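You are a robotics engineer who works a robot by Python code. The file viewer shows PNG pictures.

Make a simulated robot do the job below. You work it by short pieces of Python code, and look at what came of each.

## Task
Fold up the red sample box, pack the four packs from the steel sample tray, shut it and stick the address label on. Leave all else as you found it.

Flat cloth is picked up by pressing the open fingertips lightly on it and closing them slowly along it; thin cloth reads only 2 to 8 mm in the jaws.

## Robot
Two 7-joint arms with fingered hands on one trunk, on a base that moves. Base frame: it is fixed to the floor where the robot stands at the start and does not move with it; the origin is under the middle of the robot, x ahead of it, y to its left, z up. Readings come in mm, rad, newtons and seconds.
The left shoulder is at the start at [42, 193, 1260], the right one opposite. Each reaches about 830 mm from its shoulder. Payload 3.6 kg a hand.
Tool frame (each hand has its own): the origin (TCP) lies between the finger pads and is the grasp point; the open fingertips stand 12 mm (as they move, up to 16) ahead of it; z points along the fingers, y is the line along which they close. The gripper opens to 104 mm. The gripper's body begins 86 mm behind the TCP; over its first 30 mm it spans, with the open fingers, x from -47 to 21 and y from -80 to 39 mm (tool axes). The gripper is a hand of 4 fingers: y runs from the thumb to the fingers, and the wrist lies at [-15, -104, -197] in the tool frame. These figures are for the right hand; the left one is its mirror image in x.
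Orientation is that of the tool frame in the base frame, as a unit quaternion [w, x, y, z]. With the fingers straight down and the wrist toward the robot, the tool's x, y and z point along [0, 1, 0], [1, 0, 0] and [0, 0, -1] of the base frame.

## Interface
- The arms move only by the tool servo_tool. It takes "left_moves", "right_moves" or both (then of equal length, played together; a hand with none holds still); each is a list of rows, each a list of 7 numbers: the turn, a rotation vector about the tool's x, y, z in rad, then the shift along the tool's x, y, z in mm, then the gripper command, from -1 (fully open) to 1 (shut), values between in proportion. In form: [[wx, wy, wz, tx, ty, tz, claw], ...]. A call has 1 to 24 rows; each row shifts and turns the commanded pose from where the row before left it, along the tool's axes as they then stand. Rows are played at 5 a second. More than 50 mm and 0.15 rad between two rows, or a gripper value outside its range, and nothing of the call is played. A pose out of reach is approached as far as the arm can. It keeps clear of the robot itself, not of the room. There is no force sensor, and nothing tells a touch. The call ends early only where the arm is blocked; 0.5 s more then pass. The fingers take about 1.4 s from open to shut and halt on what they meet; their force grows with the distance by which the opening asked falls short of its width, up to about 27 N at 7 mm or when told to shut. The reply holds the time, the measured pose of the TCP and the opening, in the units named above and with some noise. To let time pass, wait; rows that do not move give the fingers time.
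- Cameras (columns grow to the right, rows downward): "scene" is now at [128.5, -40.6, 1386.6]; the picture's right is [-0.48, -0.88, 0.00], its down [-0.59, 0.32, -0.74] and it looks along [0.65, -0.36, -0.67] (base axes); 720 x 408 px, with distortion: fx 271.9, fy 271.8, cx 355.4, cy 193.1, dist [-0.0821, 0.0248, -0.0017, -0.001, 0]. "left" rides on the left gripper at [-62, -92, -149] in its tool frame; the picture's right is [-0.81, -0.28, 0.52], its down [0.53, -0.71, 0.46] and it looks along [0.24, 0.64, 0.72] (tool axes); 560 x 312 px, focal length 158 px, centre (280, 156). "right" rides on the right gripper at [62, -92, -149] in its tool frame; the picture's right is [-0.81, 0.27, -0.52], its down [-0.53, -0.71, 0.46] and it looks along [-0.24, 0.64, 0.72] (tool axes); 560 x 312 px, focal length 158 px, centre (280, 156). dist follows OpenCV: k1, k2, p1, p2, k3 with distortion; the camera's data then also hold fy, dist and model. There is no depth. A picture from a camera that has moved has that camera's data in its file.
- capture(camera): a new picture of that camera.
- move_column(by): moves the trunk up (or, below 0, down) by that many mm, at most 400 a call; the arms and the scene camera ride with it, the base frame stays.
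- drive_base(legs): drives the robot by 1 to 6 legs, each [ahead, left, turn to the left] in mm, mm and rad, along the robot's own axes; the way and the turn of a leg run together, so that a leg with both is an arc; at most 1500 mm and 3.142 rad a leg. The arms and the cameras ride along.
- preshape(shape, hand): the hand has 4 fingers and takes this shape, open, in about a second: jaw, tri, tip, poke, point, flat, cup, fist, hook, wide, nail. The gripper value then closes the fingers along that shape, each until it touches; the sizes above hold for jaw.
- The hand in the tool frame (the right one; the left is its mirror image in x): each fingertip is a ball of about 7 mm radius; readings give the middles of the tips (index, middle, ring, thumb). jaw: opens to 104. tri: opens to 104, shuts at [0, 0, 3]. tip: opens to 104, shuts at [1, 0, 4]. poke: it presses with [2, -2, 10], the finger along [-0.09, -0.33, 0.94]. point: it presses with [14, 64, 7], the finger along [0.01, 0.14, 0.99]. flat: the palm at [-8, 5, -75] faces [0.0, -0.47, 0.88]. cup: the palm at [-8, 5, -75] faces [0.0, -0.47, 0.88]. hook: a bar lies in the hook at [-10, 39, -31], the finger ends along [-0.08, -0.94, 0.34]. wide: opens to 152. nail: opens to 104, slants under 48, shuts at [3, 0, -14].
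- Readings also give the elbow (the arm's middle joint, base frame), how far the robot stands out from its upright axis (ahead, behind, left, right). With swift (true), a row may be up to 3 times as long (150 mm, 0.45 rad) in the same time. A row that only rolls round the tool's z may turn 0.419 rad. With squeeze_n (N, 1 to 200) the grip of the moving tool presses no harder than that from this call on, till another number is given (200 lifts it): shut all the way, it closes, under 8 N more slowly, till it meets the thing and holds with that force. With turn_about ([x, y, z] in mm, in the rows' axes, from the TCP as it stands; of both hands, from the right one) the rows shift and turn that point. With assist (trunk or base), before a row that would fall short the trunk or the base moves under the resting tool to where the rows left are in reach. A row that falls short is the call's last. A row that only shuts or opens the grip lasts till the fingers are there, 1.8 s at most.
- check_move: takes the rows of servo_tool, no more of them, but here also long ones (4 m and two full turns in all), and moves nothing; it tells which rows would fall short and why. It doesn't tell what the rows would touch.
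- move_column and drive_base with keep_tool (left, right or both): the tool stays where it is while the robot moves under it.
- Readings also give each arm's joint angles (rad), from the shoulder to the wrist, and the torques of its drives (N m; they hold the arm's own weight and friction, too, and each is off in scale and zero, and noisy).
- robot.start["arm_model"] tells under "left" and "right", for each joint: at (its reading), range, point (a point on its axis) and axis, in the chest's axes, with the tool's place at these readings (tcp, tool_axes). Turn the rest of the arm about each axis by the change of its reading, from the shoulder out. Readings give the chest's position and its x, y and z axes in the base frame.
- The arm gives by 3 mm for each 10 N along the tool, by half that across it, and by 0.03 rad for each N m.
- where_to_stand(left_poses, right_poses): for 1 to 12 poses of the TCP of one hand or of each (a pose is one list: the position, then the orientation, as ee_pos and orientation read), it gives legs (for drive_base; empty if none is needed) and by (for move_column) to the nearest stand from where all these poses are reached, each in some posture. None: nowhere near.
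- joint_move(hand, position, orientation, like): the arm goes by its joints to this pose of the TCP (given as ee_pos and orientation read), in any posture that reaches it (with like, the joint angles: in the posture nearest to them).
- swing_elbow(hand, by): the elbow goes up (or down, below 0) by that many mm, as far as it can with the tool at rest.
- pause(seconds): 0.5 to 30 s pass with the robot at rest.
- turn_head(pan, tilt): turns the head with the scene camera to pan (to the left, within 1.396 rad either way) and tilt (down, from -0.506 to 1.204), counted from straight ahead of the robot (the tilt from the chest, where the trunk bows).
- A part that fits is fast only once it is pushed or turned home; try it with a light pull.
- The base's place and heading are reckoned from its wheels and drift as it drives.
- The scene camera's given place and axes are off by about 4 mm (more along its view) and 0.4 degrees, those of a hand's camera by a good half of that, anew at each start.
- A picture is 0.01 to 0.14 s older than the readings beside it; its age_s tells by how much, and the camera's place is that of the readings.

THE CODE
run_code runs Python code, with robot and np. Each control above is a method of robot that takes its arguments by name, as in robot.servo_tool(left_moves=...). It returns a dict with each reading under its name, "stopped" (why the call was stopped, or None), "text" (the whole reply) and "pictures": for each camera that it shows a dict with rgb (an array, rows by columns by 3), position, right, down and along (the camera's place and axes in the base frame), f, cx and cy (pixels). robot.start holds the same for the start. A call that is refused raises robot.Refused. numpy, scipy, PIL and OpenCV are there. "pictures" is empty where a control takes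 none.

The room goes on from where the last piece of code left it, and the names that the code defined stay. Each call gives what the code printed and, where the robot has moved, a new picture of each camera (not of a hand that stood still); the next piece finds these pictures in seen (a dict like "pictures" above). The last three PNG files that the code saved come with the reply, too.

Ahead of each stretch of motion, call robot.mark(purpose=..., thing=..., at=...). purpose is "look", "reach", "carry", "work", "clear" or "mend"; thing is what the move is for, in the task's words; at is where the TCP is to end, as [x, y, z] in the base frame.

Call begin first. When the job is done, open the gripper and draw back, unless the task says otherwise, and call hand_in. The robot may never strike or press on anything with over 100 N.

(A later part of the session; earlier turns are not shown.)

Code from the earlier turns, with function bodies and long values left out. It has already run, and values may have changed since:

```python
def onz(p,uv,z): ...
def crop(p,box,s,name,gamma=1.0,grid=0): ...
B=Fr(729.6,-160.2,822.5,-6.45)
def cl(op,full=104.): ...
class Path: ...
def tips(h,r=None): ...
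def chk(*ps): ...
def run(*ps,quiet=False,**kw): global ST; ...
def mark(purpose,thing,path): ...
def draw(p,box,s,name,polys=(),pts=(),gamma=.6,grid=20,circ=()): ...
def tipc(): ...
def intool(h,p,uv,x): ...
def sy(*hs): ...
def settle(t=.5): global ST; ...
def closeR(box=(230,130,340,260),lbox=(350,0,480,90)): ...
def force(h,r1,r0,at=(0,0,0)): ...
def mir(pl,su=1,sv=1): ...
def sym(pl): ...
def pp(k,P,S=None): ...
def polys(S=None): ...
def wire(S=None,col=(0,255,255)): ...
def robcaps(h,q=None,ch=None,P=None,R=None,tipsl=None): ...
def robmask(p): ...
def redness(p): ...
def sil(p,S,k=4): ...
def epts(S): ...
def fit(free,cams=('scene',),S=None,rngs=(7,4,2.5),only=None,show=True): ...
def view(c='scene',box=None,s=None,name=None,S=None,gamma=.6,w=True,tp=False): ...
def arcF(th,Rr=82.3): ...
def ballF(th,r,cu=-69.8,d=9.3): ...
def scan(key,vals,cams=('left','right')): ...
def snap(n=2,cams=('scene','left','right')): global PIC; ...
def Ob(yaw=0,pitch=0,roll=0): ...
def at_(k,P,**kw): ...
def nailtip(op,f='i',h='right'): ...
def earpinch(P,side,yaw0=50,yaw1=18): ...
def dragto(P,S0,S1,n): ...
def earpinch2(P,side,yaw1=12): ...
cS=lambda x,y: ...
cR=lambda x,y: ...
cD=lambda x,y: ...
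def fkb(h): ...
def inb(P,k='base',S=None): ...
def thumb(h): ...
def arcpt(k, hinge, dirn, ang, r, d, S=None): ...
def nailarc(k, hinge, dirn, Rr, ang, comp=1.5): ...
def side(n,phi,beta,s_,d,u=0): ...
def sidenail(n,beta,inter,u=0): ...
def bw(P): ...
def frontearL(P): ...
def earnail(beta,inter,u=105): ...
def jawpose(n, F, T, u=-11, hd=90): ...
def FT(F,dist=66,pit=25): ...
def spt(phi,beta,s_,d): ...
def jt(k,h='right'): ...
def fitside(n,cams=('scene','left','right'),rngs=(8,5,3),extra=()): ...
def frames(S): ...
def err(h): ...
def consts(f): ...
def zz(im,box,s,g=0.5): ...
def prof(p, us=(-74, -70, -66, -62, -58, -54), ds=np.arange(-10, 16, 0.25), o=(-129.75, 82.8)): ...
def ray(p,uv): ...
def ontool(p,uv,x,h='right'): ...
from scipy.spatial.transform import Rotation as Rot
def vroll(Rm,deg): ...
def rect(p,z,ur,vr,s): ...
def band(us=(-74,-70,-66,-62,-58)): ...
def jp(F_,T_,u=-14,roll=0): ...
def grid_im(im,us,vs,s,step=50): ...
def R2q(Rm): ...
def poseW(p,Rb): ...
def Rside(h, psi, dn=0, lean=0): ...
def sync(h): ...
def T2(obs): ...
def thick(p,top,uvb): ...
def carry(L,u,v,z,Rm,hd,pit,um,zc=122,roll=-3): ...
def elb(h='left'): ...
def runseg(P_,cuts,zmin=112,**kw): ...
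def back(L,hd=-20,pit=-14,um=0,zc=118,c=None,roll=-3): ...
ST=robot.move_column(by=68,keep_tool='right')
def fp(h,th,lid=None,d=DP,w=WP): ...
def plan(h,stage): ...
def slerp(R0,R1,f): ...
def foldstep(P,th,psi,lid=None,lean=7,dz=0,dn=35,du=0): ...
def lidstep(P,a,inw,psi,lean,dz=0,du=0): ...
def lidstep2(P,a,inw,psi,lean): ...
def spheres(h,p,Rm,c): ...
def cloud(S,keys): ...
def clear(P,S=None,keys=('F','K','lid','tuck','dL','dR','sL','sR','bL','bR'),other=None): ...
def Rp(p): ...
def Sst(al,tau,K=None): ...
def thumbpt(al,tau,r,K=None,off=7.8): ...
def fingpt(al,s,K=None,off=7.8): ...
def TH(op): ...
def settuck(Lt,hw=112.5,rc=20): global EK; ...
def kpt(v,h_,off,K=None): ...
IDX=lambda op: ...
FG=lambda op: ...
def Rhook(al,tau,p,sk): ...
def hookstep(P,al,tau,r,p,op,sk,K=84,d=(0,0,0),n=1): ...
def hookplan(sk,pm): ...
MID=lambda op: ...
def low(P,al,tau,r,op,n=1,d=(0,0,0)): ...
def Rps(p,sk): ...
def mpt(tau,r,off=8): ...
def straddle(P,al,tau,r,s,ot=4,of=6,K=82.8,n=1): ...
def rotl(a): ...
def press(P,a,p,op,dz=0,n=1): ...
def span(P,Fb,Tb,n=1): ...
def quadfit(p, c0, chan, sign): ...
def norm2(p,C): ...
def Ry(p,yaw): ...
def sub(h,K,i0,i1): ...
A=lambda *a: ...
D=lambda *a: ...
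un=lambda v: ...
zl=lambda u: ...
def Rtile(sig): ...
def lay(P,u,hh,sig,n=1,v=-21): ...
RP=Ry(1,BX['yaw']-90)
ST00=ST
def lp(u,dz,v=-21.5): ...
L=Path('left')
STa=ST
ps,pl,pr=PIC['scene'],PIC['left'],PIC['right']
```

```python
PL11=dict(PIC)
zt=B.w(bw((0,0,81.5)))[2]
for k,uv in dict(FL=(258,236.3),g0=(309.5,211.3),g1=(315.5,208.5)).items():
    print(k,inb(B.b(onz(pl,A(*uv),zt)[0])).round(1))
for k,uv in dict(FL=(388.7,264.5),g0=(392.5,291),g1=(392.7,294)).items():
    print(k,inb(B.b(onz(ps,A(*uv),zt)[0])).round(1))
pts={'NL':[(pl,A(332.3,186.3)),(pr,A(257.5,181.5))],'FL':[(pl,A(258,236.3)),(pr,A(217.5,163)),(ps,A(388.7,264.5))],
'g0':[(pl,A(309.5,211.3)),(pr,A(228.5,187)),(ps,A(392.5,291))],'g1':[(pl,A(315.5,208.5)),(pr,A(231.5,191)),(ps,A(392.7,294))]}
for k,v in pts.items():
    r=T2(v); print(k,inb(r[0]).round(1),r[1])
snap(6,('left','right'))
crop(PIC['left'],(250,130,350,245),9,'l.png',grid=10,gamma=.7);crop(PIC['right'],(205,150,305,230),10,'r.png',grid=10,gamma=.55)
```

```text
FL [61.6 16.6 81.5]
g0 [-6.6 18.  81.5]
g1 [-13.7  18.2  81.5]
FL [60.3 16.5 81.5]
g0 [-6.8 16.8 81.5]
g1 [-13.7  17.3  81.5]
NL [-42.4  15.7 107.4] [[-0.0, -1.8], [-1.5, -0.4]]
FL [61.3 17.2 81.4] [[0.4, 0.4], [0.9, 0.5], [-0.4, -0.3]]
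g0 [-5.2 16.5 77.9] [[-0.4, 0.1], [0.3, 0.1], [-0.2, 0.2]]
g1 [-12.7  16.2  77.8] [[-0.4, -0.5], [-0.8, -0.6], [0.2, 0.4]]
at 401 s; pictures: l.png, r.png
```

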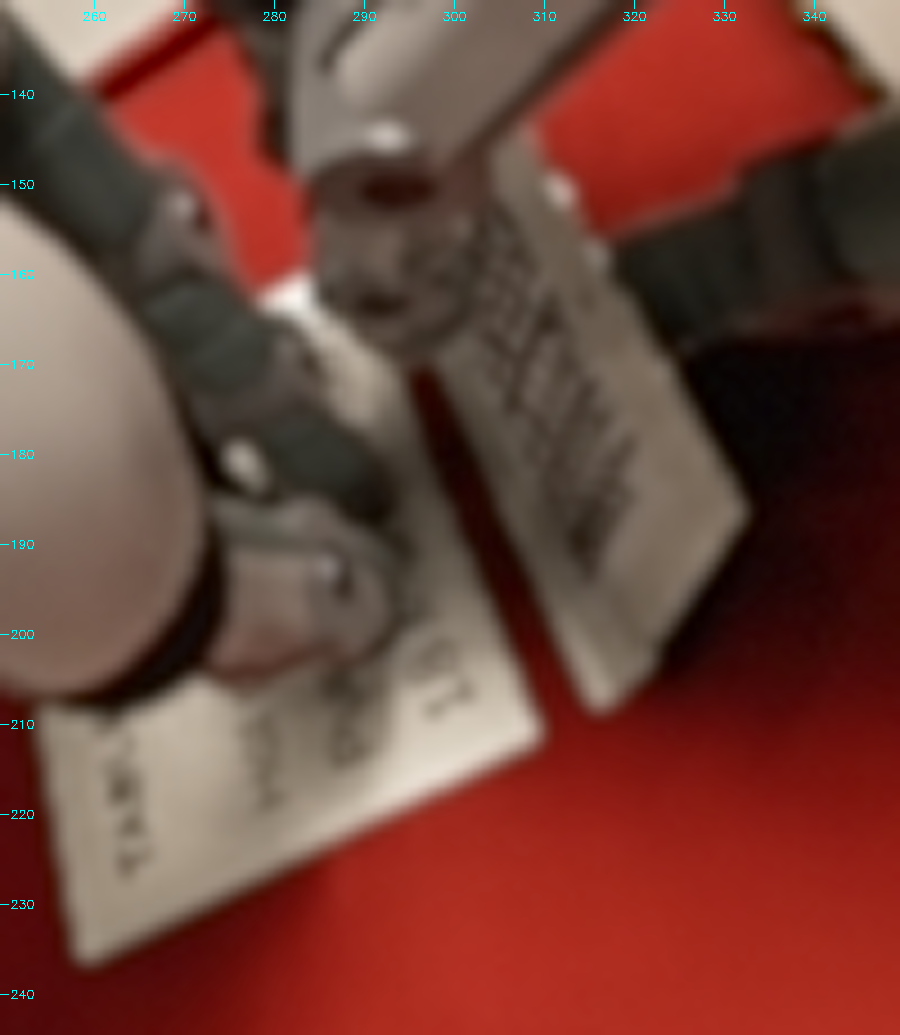

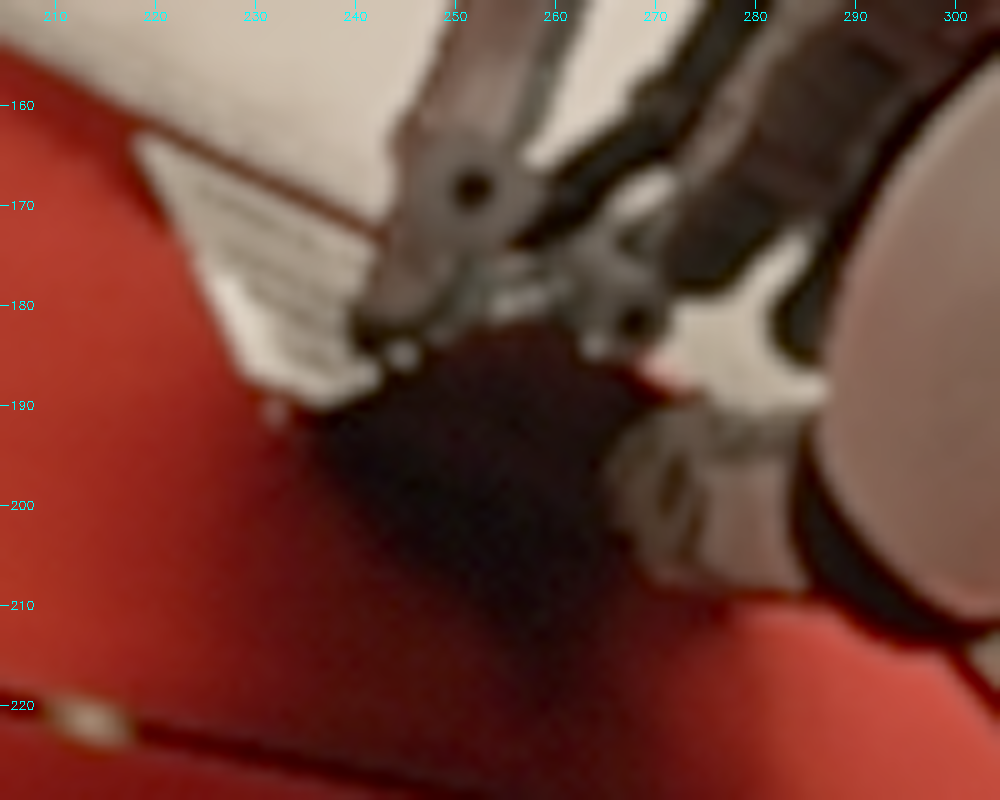

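```python
STb=ST
R=Path('right'); R.by(D(-8,0,-1),n=3)
mark('clear','address label',R); run(R,squeeze_n=15)
print('R',force('right',ST,STa),'L',force('left',ST,STb)); print(inb(tips('right')).round(1)); print(inb(tips('left')).round(1))
snap(3); ps,pl,pr=PIC['scene'],PIC['left'],PIC['right']
crop(ps,(335,225,485,345),7,'s.png',grid=10);crop(pl,(240,120,380,250),7,'l.png',grid=10,gamma=.7);crop(pr,(195,140,315,240),9,'r.png',grid=10,gamma=.55)
```

```text
t 402.9 stopped None chest [327.8, -22.3, 1313.5]
right tcp [-52.25 -20.3  115.4 ] err [-0.91  0.45  3.73] rot [ 0.04 -0.11  0.02] op 10.6 jaw
   tips [[-39.6, -18.2, 122.3], [-45.1, -34.2, 123.3], [-53.3, -47.6, 125.7], [-58.7, -19.3, 103.3]] 
   local [[6.2, 12.6, 3.8], [-10.7, 13.3, 3.7], [-26.2, 12.9, 0.2], [-1.0, -13.3, 3.1]] 
   q [0.112, 0.463, -1.089, 1.984, 1.824, 1.508, -1.585] tq [2.28, 0.91, 0.83, 7.75, -0.96, -0.09, 0.12] elbow [-382. -217.  197.]
R (array([-0.49, -0.11,  0.57]), array([ 0.1 ,  0.41, -0.26, -0.15, -0.04, -0.03, -0.03])) L (array([-1.17, -0.59, -3.68]), array([ 0.27, -0.47, -0.31, -1.19,  0.23, -0.01,  0.05]))
[[-32.6 -17.2 121. ]
 [-39.  -32.8 122. ]
 [-47.9 -45.8 124.4]
 [-51.7 -17.2 102. ]]
[[  3.2 -20.7  87.3]
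 [ 18.7 -18.5  89.8]
 [ 36.5 -22.8  91.2]
 [  8.9 -12.6  90.2]]
at 403 s; pictures: scene, right, s.png, l.png, r.png
```

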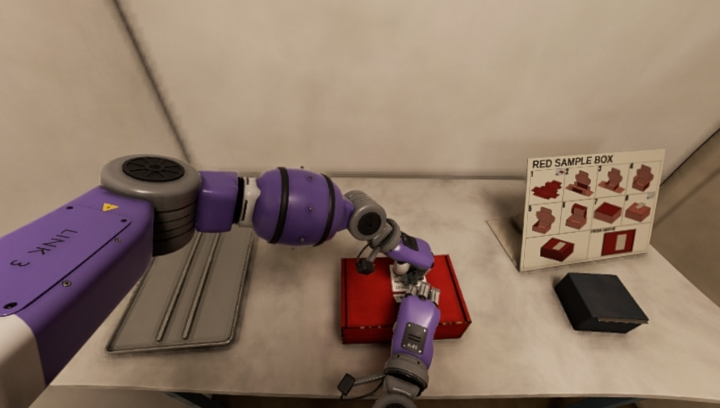

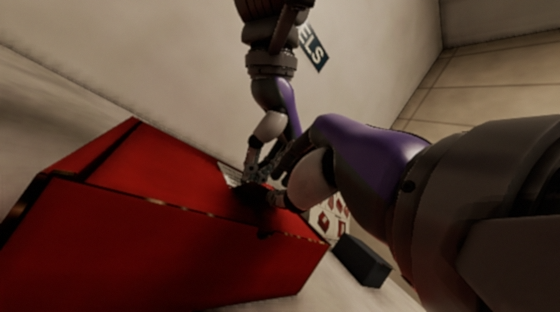

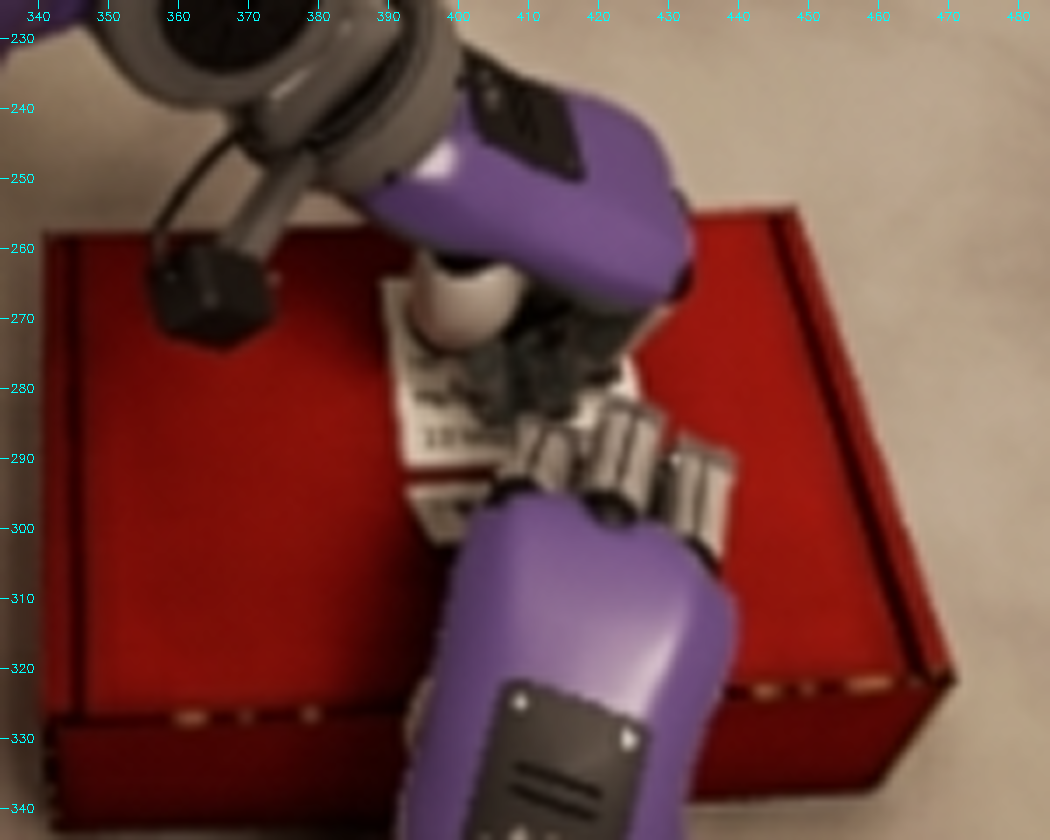

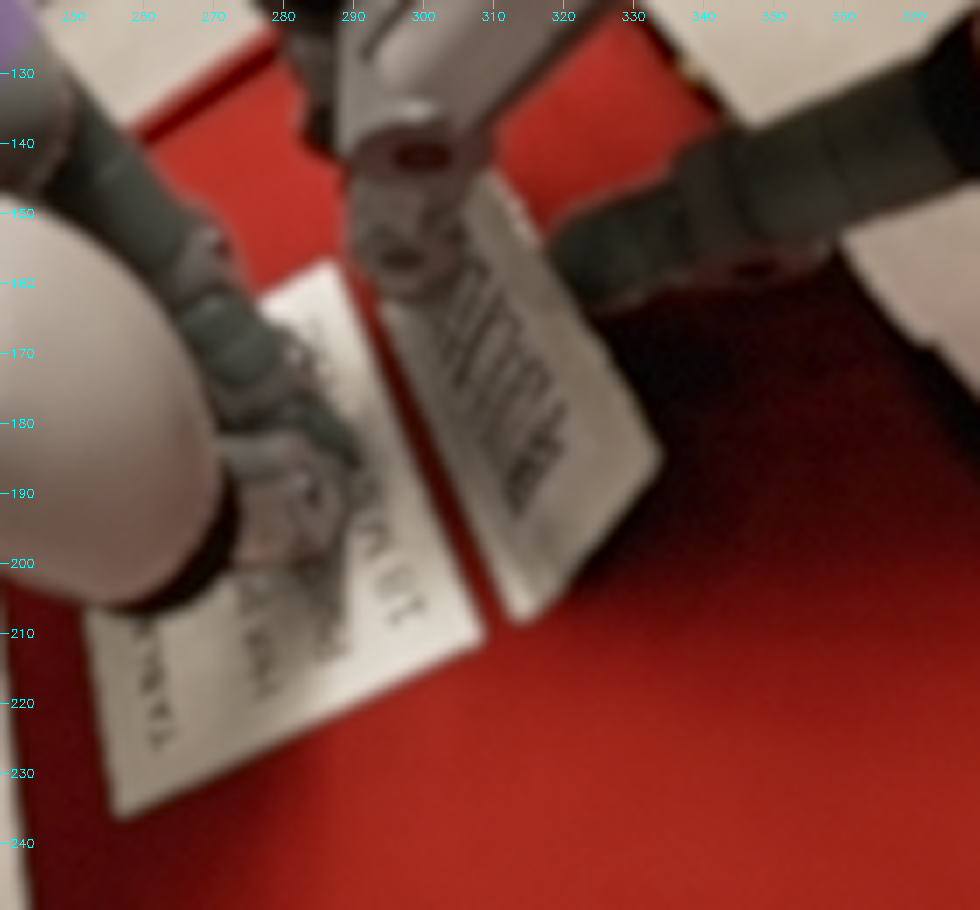

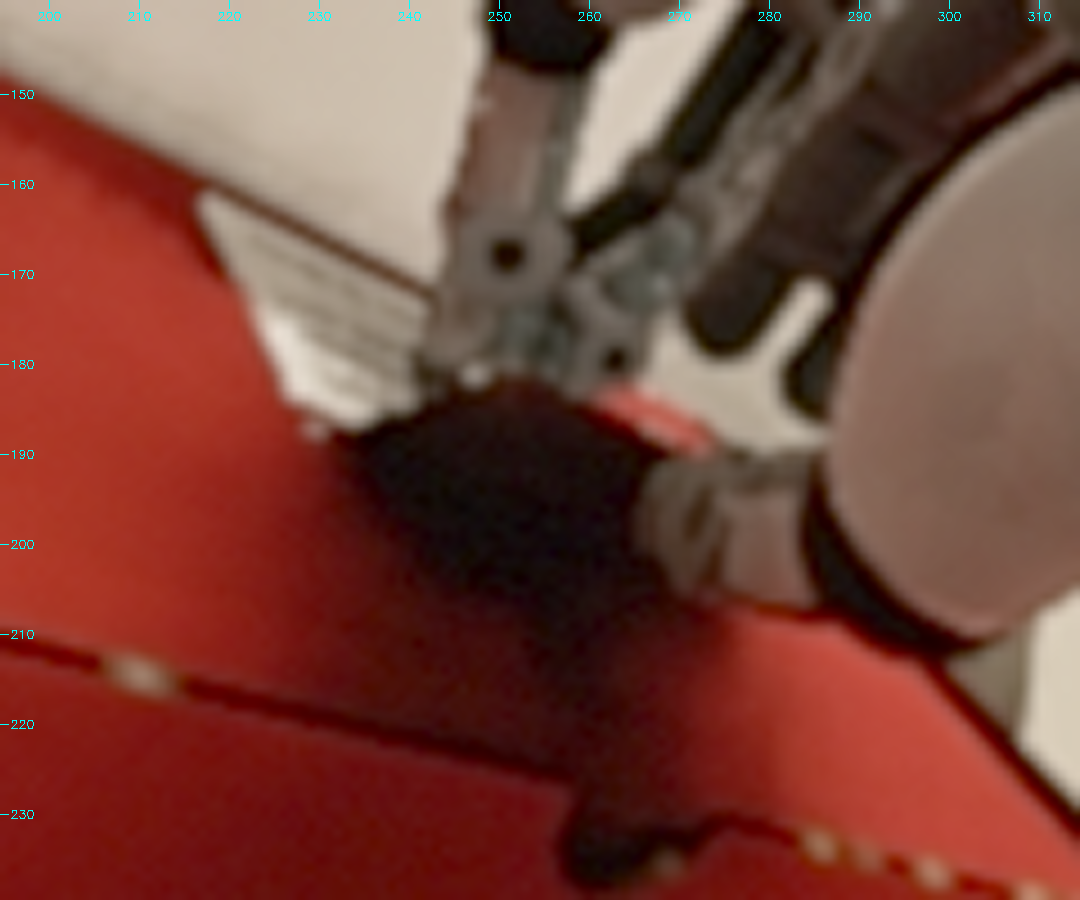

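```python
R=Path('right'); R.by(D(-7,0,0),n=1); R.by(D(-10,0,1),n=1); R.by(D(-10,0,2),n=1)
mark('clear','address label',R); run(R)
print('R',force('right',ST,STa),'L',force('left',ST,STb)); print(inb(tips('right')).round(1)); print(inb(tips('left')).round(1))
snap(3); ps,pl,pr=PIC['scene'],PIC['left'],PIC['right']
crop(ps,(335,225,485,345),7,'s.png',grid=10);crop(pl,(240,110,390,250),7,'l.png',grid=10,gamma=.7);crop(pr,(195,140,315,240),9,'r.png',grid=10,gamma=.55)
```

```text
t 404.3 stopped None chest [327.3, -22.4, 1313.8]
right tcp [-75.99 -22.18 117.5 ] err [2.31 0.08 2.83] rot [ 0.04 -0.36  0.13] op 10.6 jaw
   tips [[-63.4, -20.1, 124.4], [-68.9, -36.0, 125.4], [-77.0, -49.5, 127.8], [-82.3, -21.2, 105.4]] 
   local [[6.2, 12.6, 3.8], [-10.7, 13.3, 3.7], [-26.2, 12.9, 0.2], [-1.0, -13.3, 3.1]] 
   q [0.262, 0.55, -1.347, 2.03, 1.89, 1.733, -1.529] tq [1.93, 1.01, 1.16, 7.11, -1.08, 0.15, 0.16] elbow [-348. -239.  210.]
R (array([-0.39,  0.94,  0.31]), array([-0.3 ,  0.11, -0.19, -0.71, -0.11, -0.01,  0.04])) L (array([-0.03, -1.  , -4.95]), array([ 0.71, -0.37, -0.71, -0.13, -0.02,  0.02,  0.1 ]))
[[-56.5 -17.7 123.1]
 [-62.9 -33.4 124.1]
 [-71.7 -46.4 126.5]
 [-75.5 -17.8 104.1]]
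[[  3.4 -20.8  87.3]
 [ 18.9 -18.6  89.8]
 [ 36.8 -22.9  91.2]
 [  9.1 -12.7  90.2]]
at 404 s; pictures: scene, right, s.png, l.png, r.png
```

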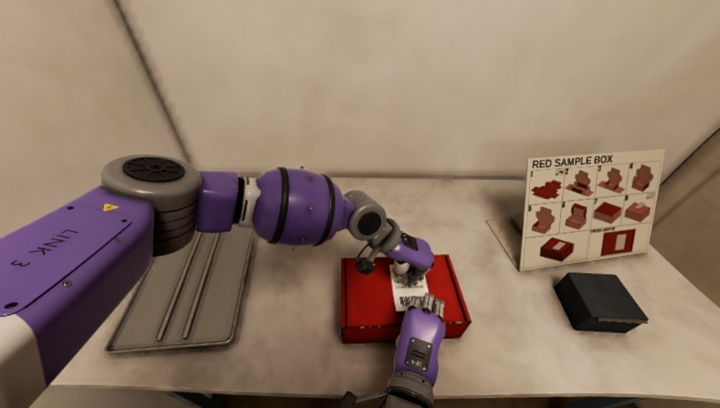

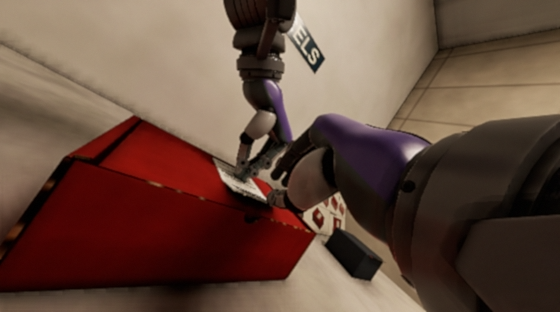

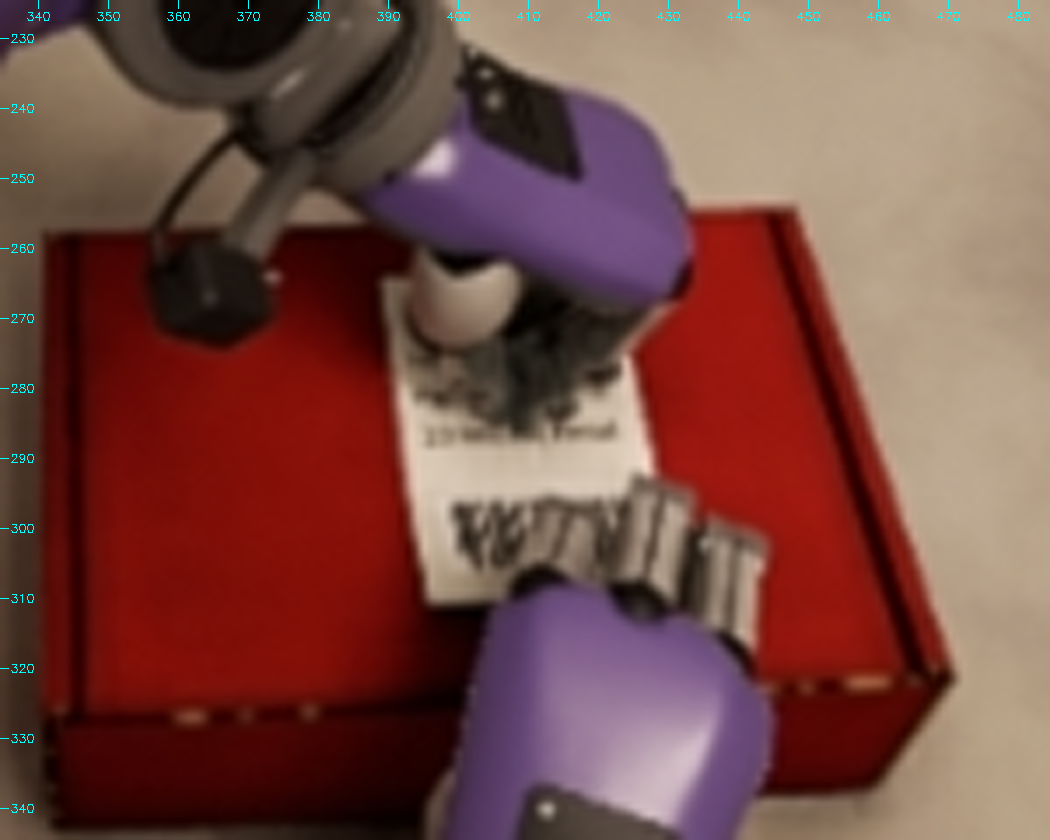

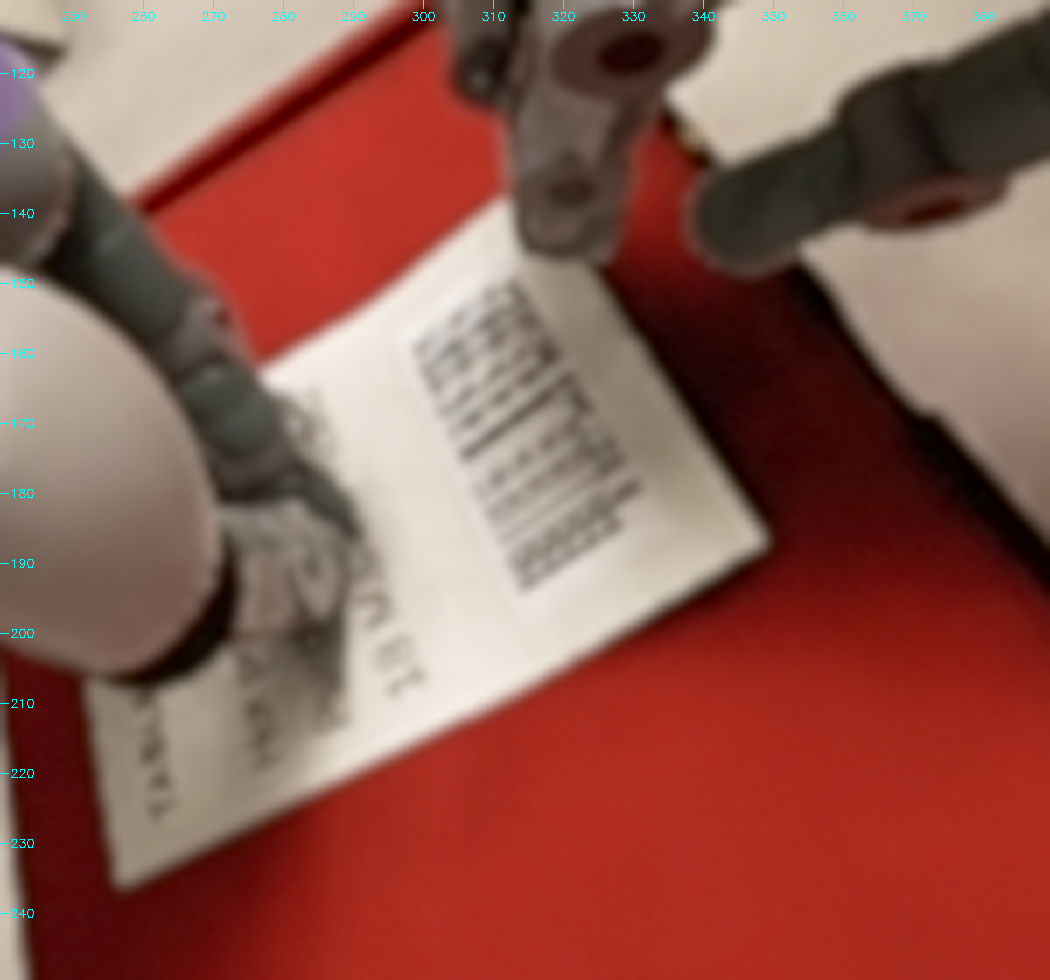

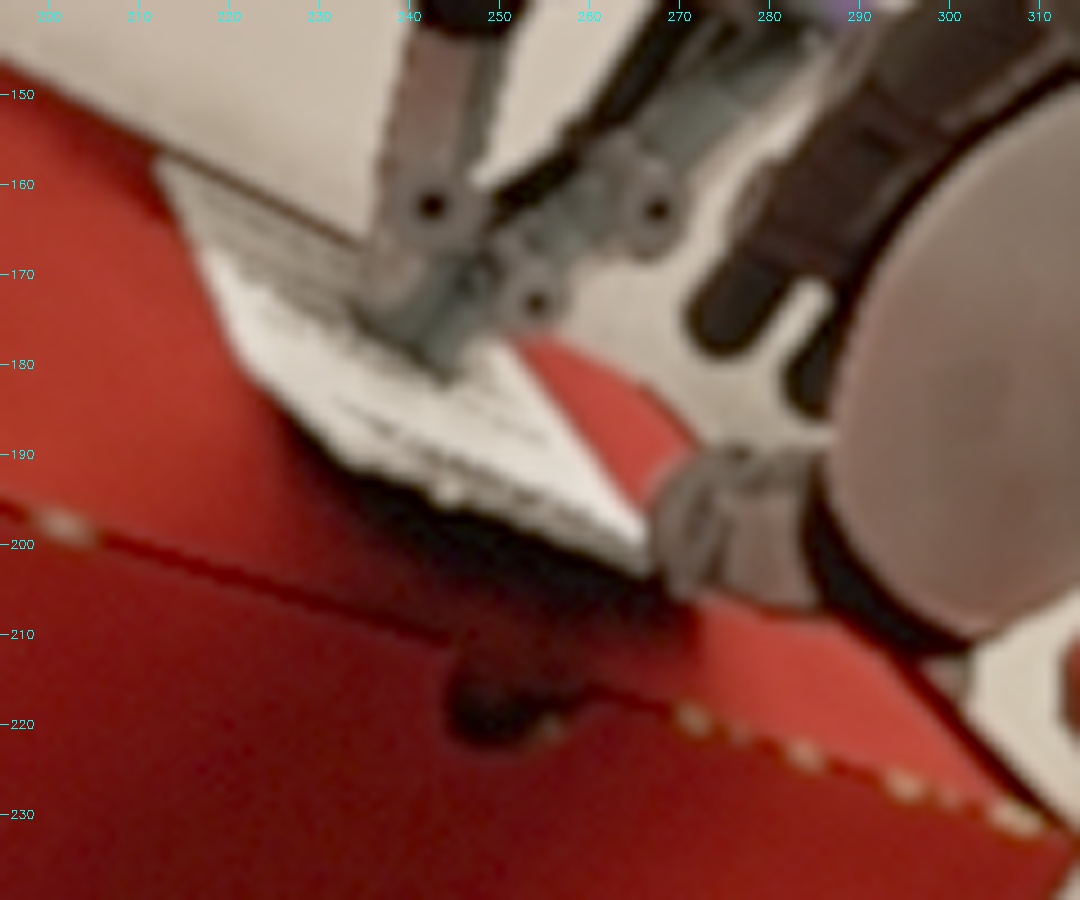

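```python
R=Path('right'); p0=R.p.copy(); R0=R.R.copy()
Rend=Rot.from_euler('z',14,degrees=True).as_matrix()@R0
R.to(p0+A(-12,-16,8),R0,cl(12),n=1)
R.to(p0+A(-24,-52,20),slerp(R0,Rend,.25) if False else Rot.from_euler('z',3,degrees=True).as_matrix()@R0,cl(25),n=1)
R.to(p0+A(-34,-94,32),Rot.from_euler('z',7,degrees=True).as_matrix()@R0,cl(50),n=1)
R.to(p0+A(-42,-134,42),Rot.from_euler('z',11,degrees=True).as_matrix()@R0,cl(80),n=1)
R.to(p0+A(-46,-156,47),Rend,cl(104),n=1)
R.to(p0+A(-47,-162,48),Rend,cl(104),n=1)
L=Path('left')
L.to(lp(6,6),RP,cl(2),n=1)
L.to(lp(-10,13),RP,cl(2),n=1); L.to(lp(-28,12),RP,cl(2),n=1); L.to(lp(-34,3),RP,cl(2),n=1)
L.to(lp(-34,-10),RP,cl(2),n=1); L.wait(1)
L.to(lp(-34,5),RP,cl(2),n=1)
L.to(lp(-35,6),RP,cl(26),n=1); L.to(lp(-37,5),RP,cl(36),n=1); L.to(lp(-37,2),RP,cl(36),n=1)
L.to(lp(-37,-10),RP,cl(36),n=1)
chk(L,R); clear(L,keys=('lid','F','sL','sR'),other=R); clear(R,keys=('lid','F','sL','sR'))
print(R.p, R.p+R.R@A(62,-92,-149))
```

```text
check 11 : every row is in reach
left fingertips at the last pose, as now bent (base frame): [[678.0, -178.0, 901.0], [694.0, -177.0, 903.0], [711.0, -182.0, 904.0], [683.0, -170.0, 903.0]]
right fingertips at the last pose, as now bent (base frame): [[597.0, -325.0, 994.0], [593.0, -342.0, 994.0], [587.0, -357.0, 997.0], [577.0, -328.0, 974.0]]
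0 [ -1. -20. 100.] op 2 lid 7 sph 5  other 52
1 [-17. -21. 106.] op 2 lid 14 sph 5  other 48
2 [-35. -22. 104.] op 2 lid 13 sph 5  other 59
3 [-41. -23.  95.] op 2 lid 4 sph 5  other 96
4 [-41. -23.  82.] op 2 lid -6 sph 10  other 121
5 [-41. -23.  82.] op 2 lid -6 sph 10  other 127
6 [-41. -23.  97.] op 2 lid 6 sph 5  other 123
7 [-42. -23.  98.] op 26 lid 7 sph 5  other 121
8 [-44. -23.  97.] op 36 lid 6 sph 5  other 120
9 [-44. -23.  94.] op 36 lid 3 sph 5  other 121
10 [-44. -23.  82.] op 36 lid -5 sph 15  other 126
0 [-90. -38. 123.] op 12 F 21 sph 15 
1 [-102.  -74.  135.] op 25 F 36 sph 15 
2 [-112. -116.  147.] op 50 F 53 sph 15 
3 [-120. -156.  157.] op 80 F 71 sph 15 
4 [-124. -178.  162.] op 104 F 89 sph 15 
5 [-125. -184.  163.] op 104 F 93 sph 15 
6 [-125. -184.  163.] op 104 F 93 sph 15 
7 [-125. -184.  163.] op 104 F 93 sph 15 
8 [-125. -184.  163.] op 104 F 93 sph 15 
9 [-125. -184.  163.] op 104 F 93 sph 15 
10 [-125. -184.  163.] op 104 F 93 sph 15 
[-125.3  -184.25  162.67] [-289.97 -102.49  189.23]
at 404 s; pictures: scene
```

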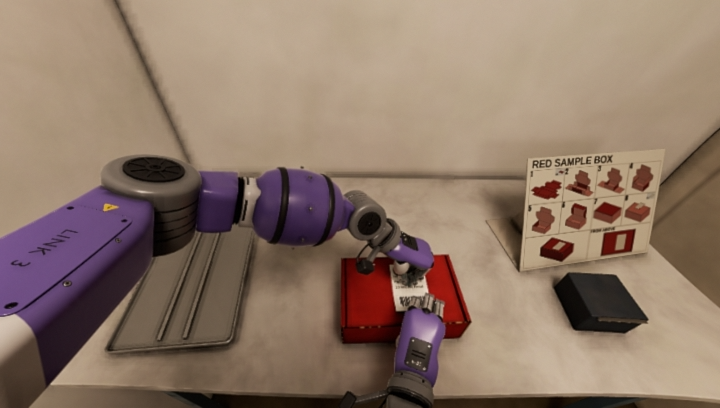

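```python
mark('work','address label',L); run(L,R)
print('L',force('left',ST,ST00)); print(inb(tips('left')).round(1))
snap(3); ps,pl,pr=PIC['scene'],PIC['left'],PIC['right']
crop(ps,(335,225,485,350),7,'s.png',grid=10);crop(pl,(200,110,390,290),5,'l.png',grid=10,gamma=.7);crop(pr,(110,90,310,250),5,'r.png',grid=10,gamma=.7)
```

```text
t 407.3 stopped None chest [325.9, -23.9, 1312.0]
left tcp [-42.16 -23.18  92.7 ] err [ 1.58 -0.45 10.87] rot [0.53 0.13 0.38] op 36.2 jaw
   tips [[-46.9, -48.1, 88.9], [-30.1, -47.9, 90.0], [-12.5, -46.5, 92.6], [-44.1, 2.7, 89.8]] 
   local [[-6.3, 24.5, 4.0], [10.5, 25.4, 2.9], [28.1, 25.1, 0.3], [-0.3, -26.0, 2.7]] 
   q [1.559, 0.213, -2.049, 1.599, 1.494, -0.421, -0.138] tq [10.01, -0.74, 1.04, -0.13, -0.33, -0.52, 0.06] elbow [-91. 329. 429.]
right tcp [-124.81 -184.09  163.  ] err [0.48 0.17 0.33] rot [0.36 0.13 0.09] op 97.0 jaw
   tips [[-85.7, -181.6, 200.5], [-84.6, -199.0, 204.8], [-88.5, -214.1, 208.6], [-161.9, -181.6, 117.5]] 
   local [[6.1, 53.7, 4.3], [-11.2, 58.7, 4.0], [-26.7, 59.9, 0.1], [-0.7, -58.7, 2.0]] 
   q [0.129, 1.346, -1.379, 2.344, 1.834, 1.51, -1.035] tq [0.22, 11.25, 0.95, 5.86, -0.85, 0.54, 0.16] elbow [-380. -401.  391.]
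L (array([-2.02,  7.25, 23.03]), array([-1.01,  0.12,  1.2 , -0.09, -0.21, -0.11,  0.11]))
[[-41.6 -46.6  87.6]
 [-24.8 -47.4  88.7]
 [ -7.2 -47.   91.3]
 [-35.9   3.9  88.5]]
at 408 s; pictures: scene, right, left, s.png, l.png, r.png
```

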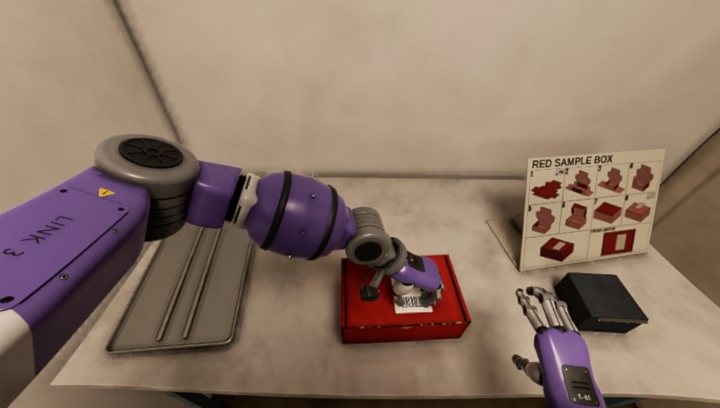

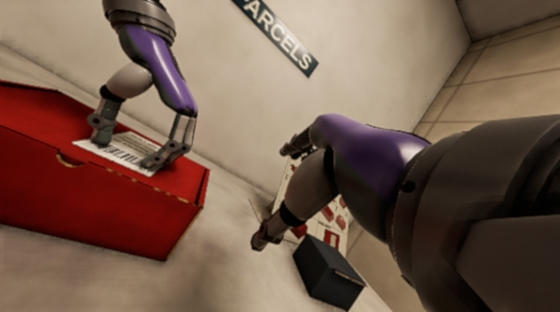

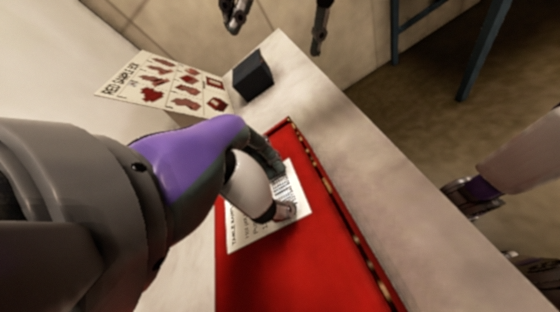

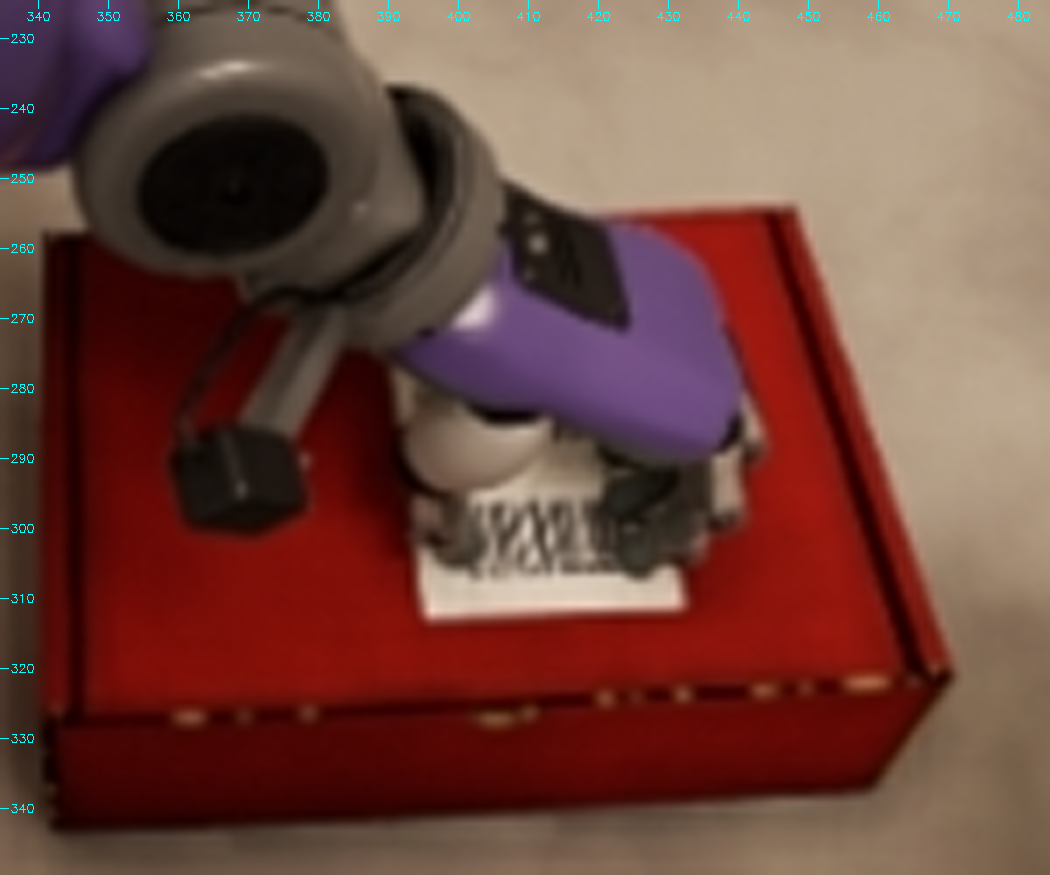

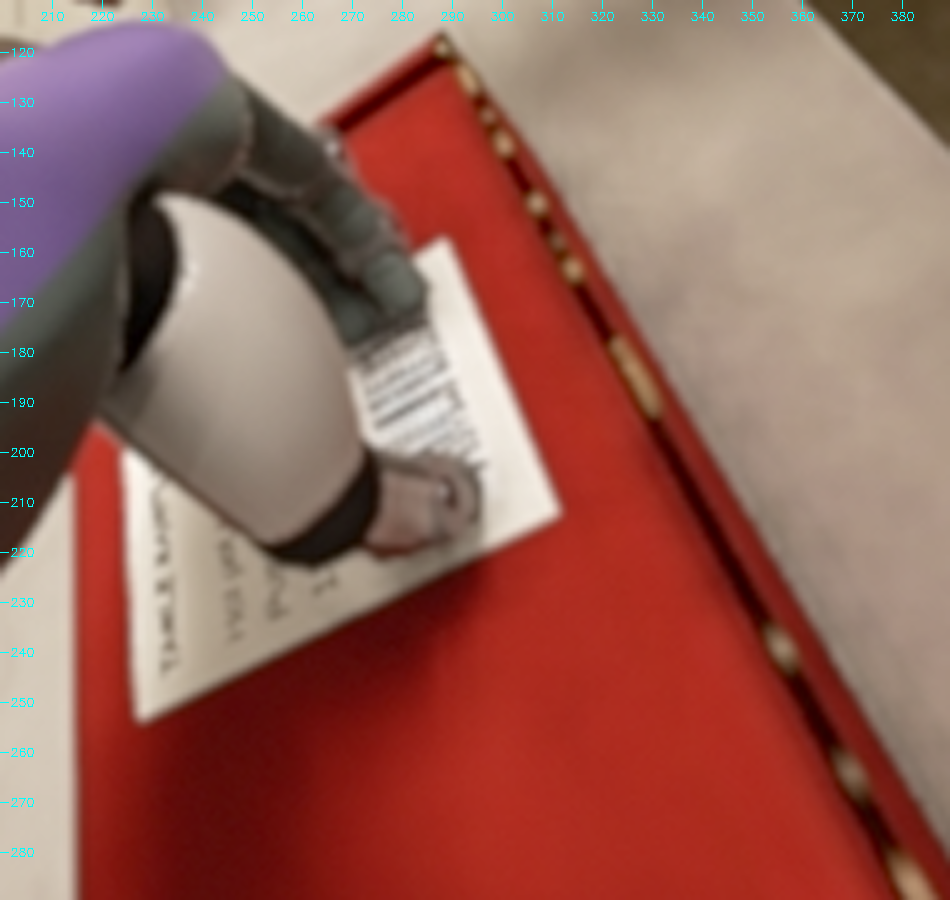

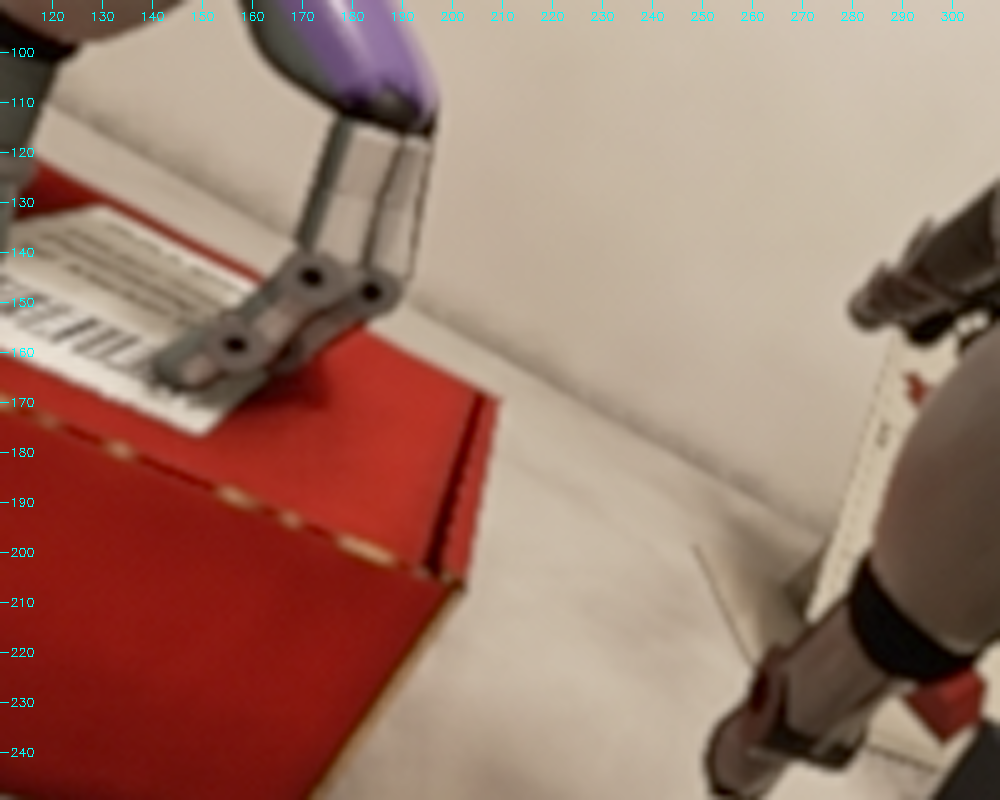

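```python
L=Path('left')
L.to(lp(-37,8),RP,cl(36),n=1); L.to(lp(-36,28,v=-14),RP,cl(44),n=1); L.to(lp(-34,44,v=10),RP,cl(60),n=1)
mark('clear','address label',L); run(L)
snap(5); ps,pl,pr=PIC['scene'],PIC['left'],PIC['right']
crop(ps,(335,225,485,350),7,'s.png',grid=10);crop(pl,(200,90,390,290),5,'l.png',grid=10,gamma=.8);crop(pr,(40,90,220,220),6,'r.png',grid=10,gamma=.8)
```

```text
t 410.4 stopped None chest [328.6, -24.7, 1313.8]
left tcp [-42.49   9.99 138.2 ] err [0.01 1.1  2.25] rot [ 0.09 -0.02  0.27] op 58.2 jaw
   tips [[-46.9, -27.3, 134.8], [-29.3, -26.5, 135.4], [-11.7, -26.3, 139.1], [-44.7, 47.5, 134.5]] 
   local [[-6.7, 36.9, 4.0], [11.0, 37.2, 3.4], [28.5, 38.1, -0.3], [0.1, -37.6, 3.1]] 
   q [1.667, 0.346, -2.03, 1.761, 1.545, -0.457, -0.155] tq [15.83, 0.2, 5.57, 0.44, 0.22, 0.74, 0.09] elbow [-98. 370. 466.]
at 412 s; pictures: scene, left, s.png, l.png, r.png
```

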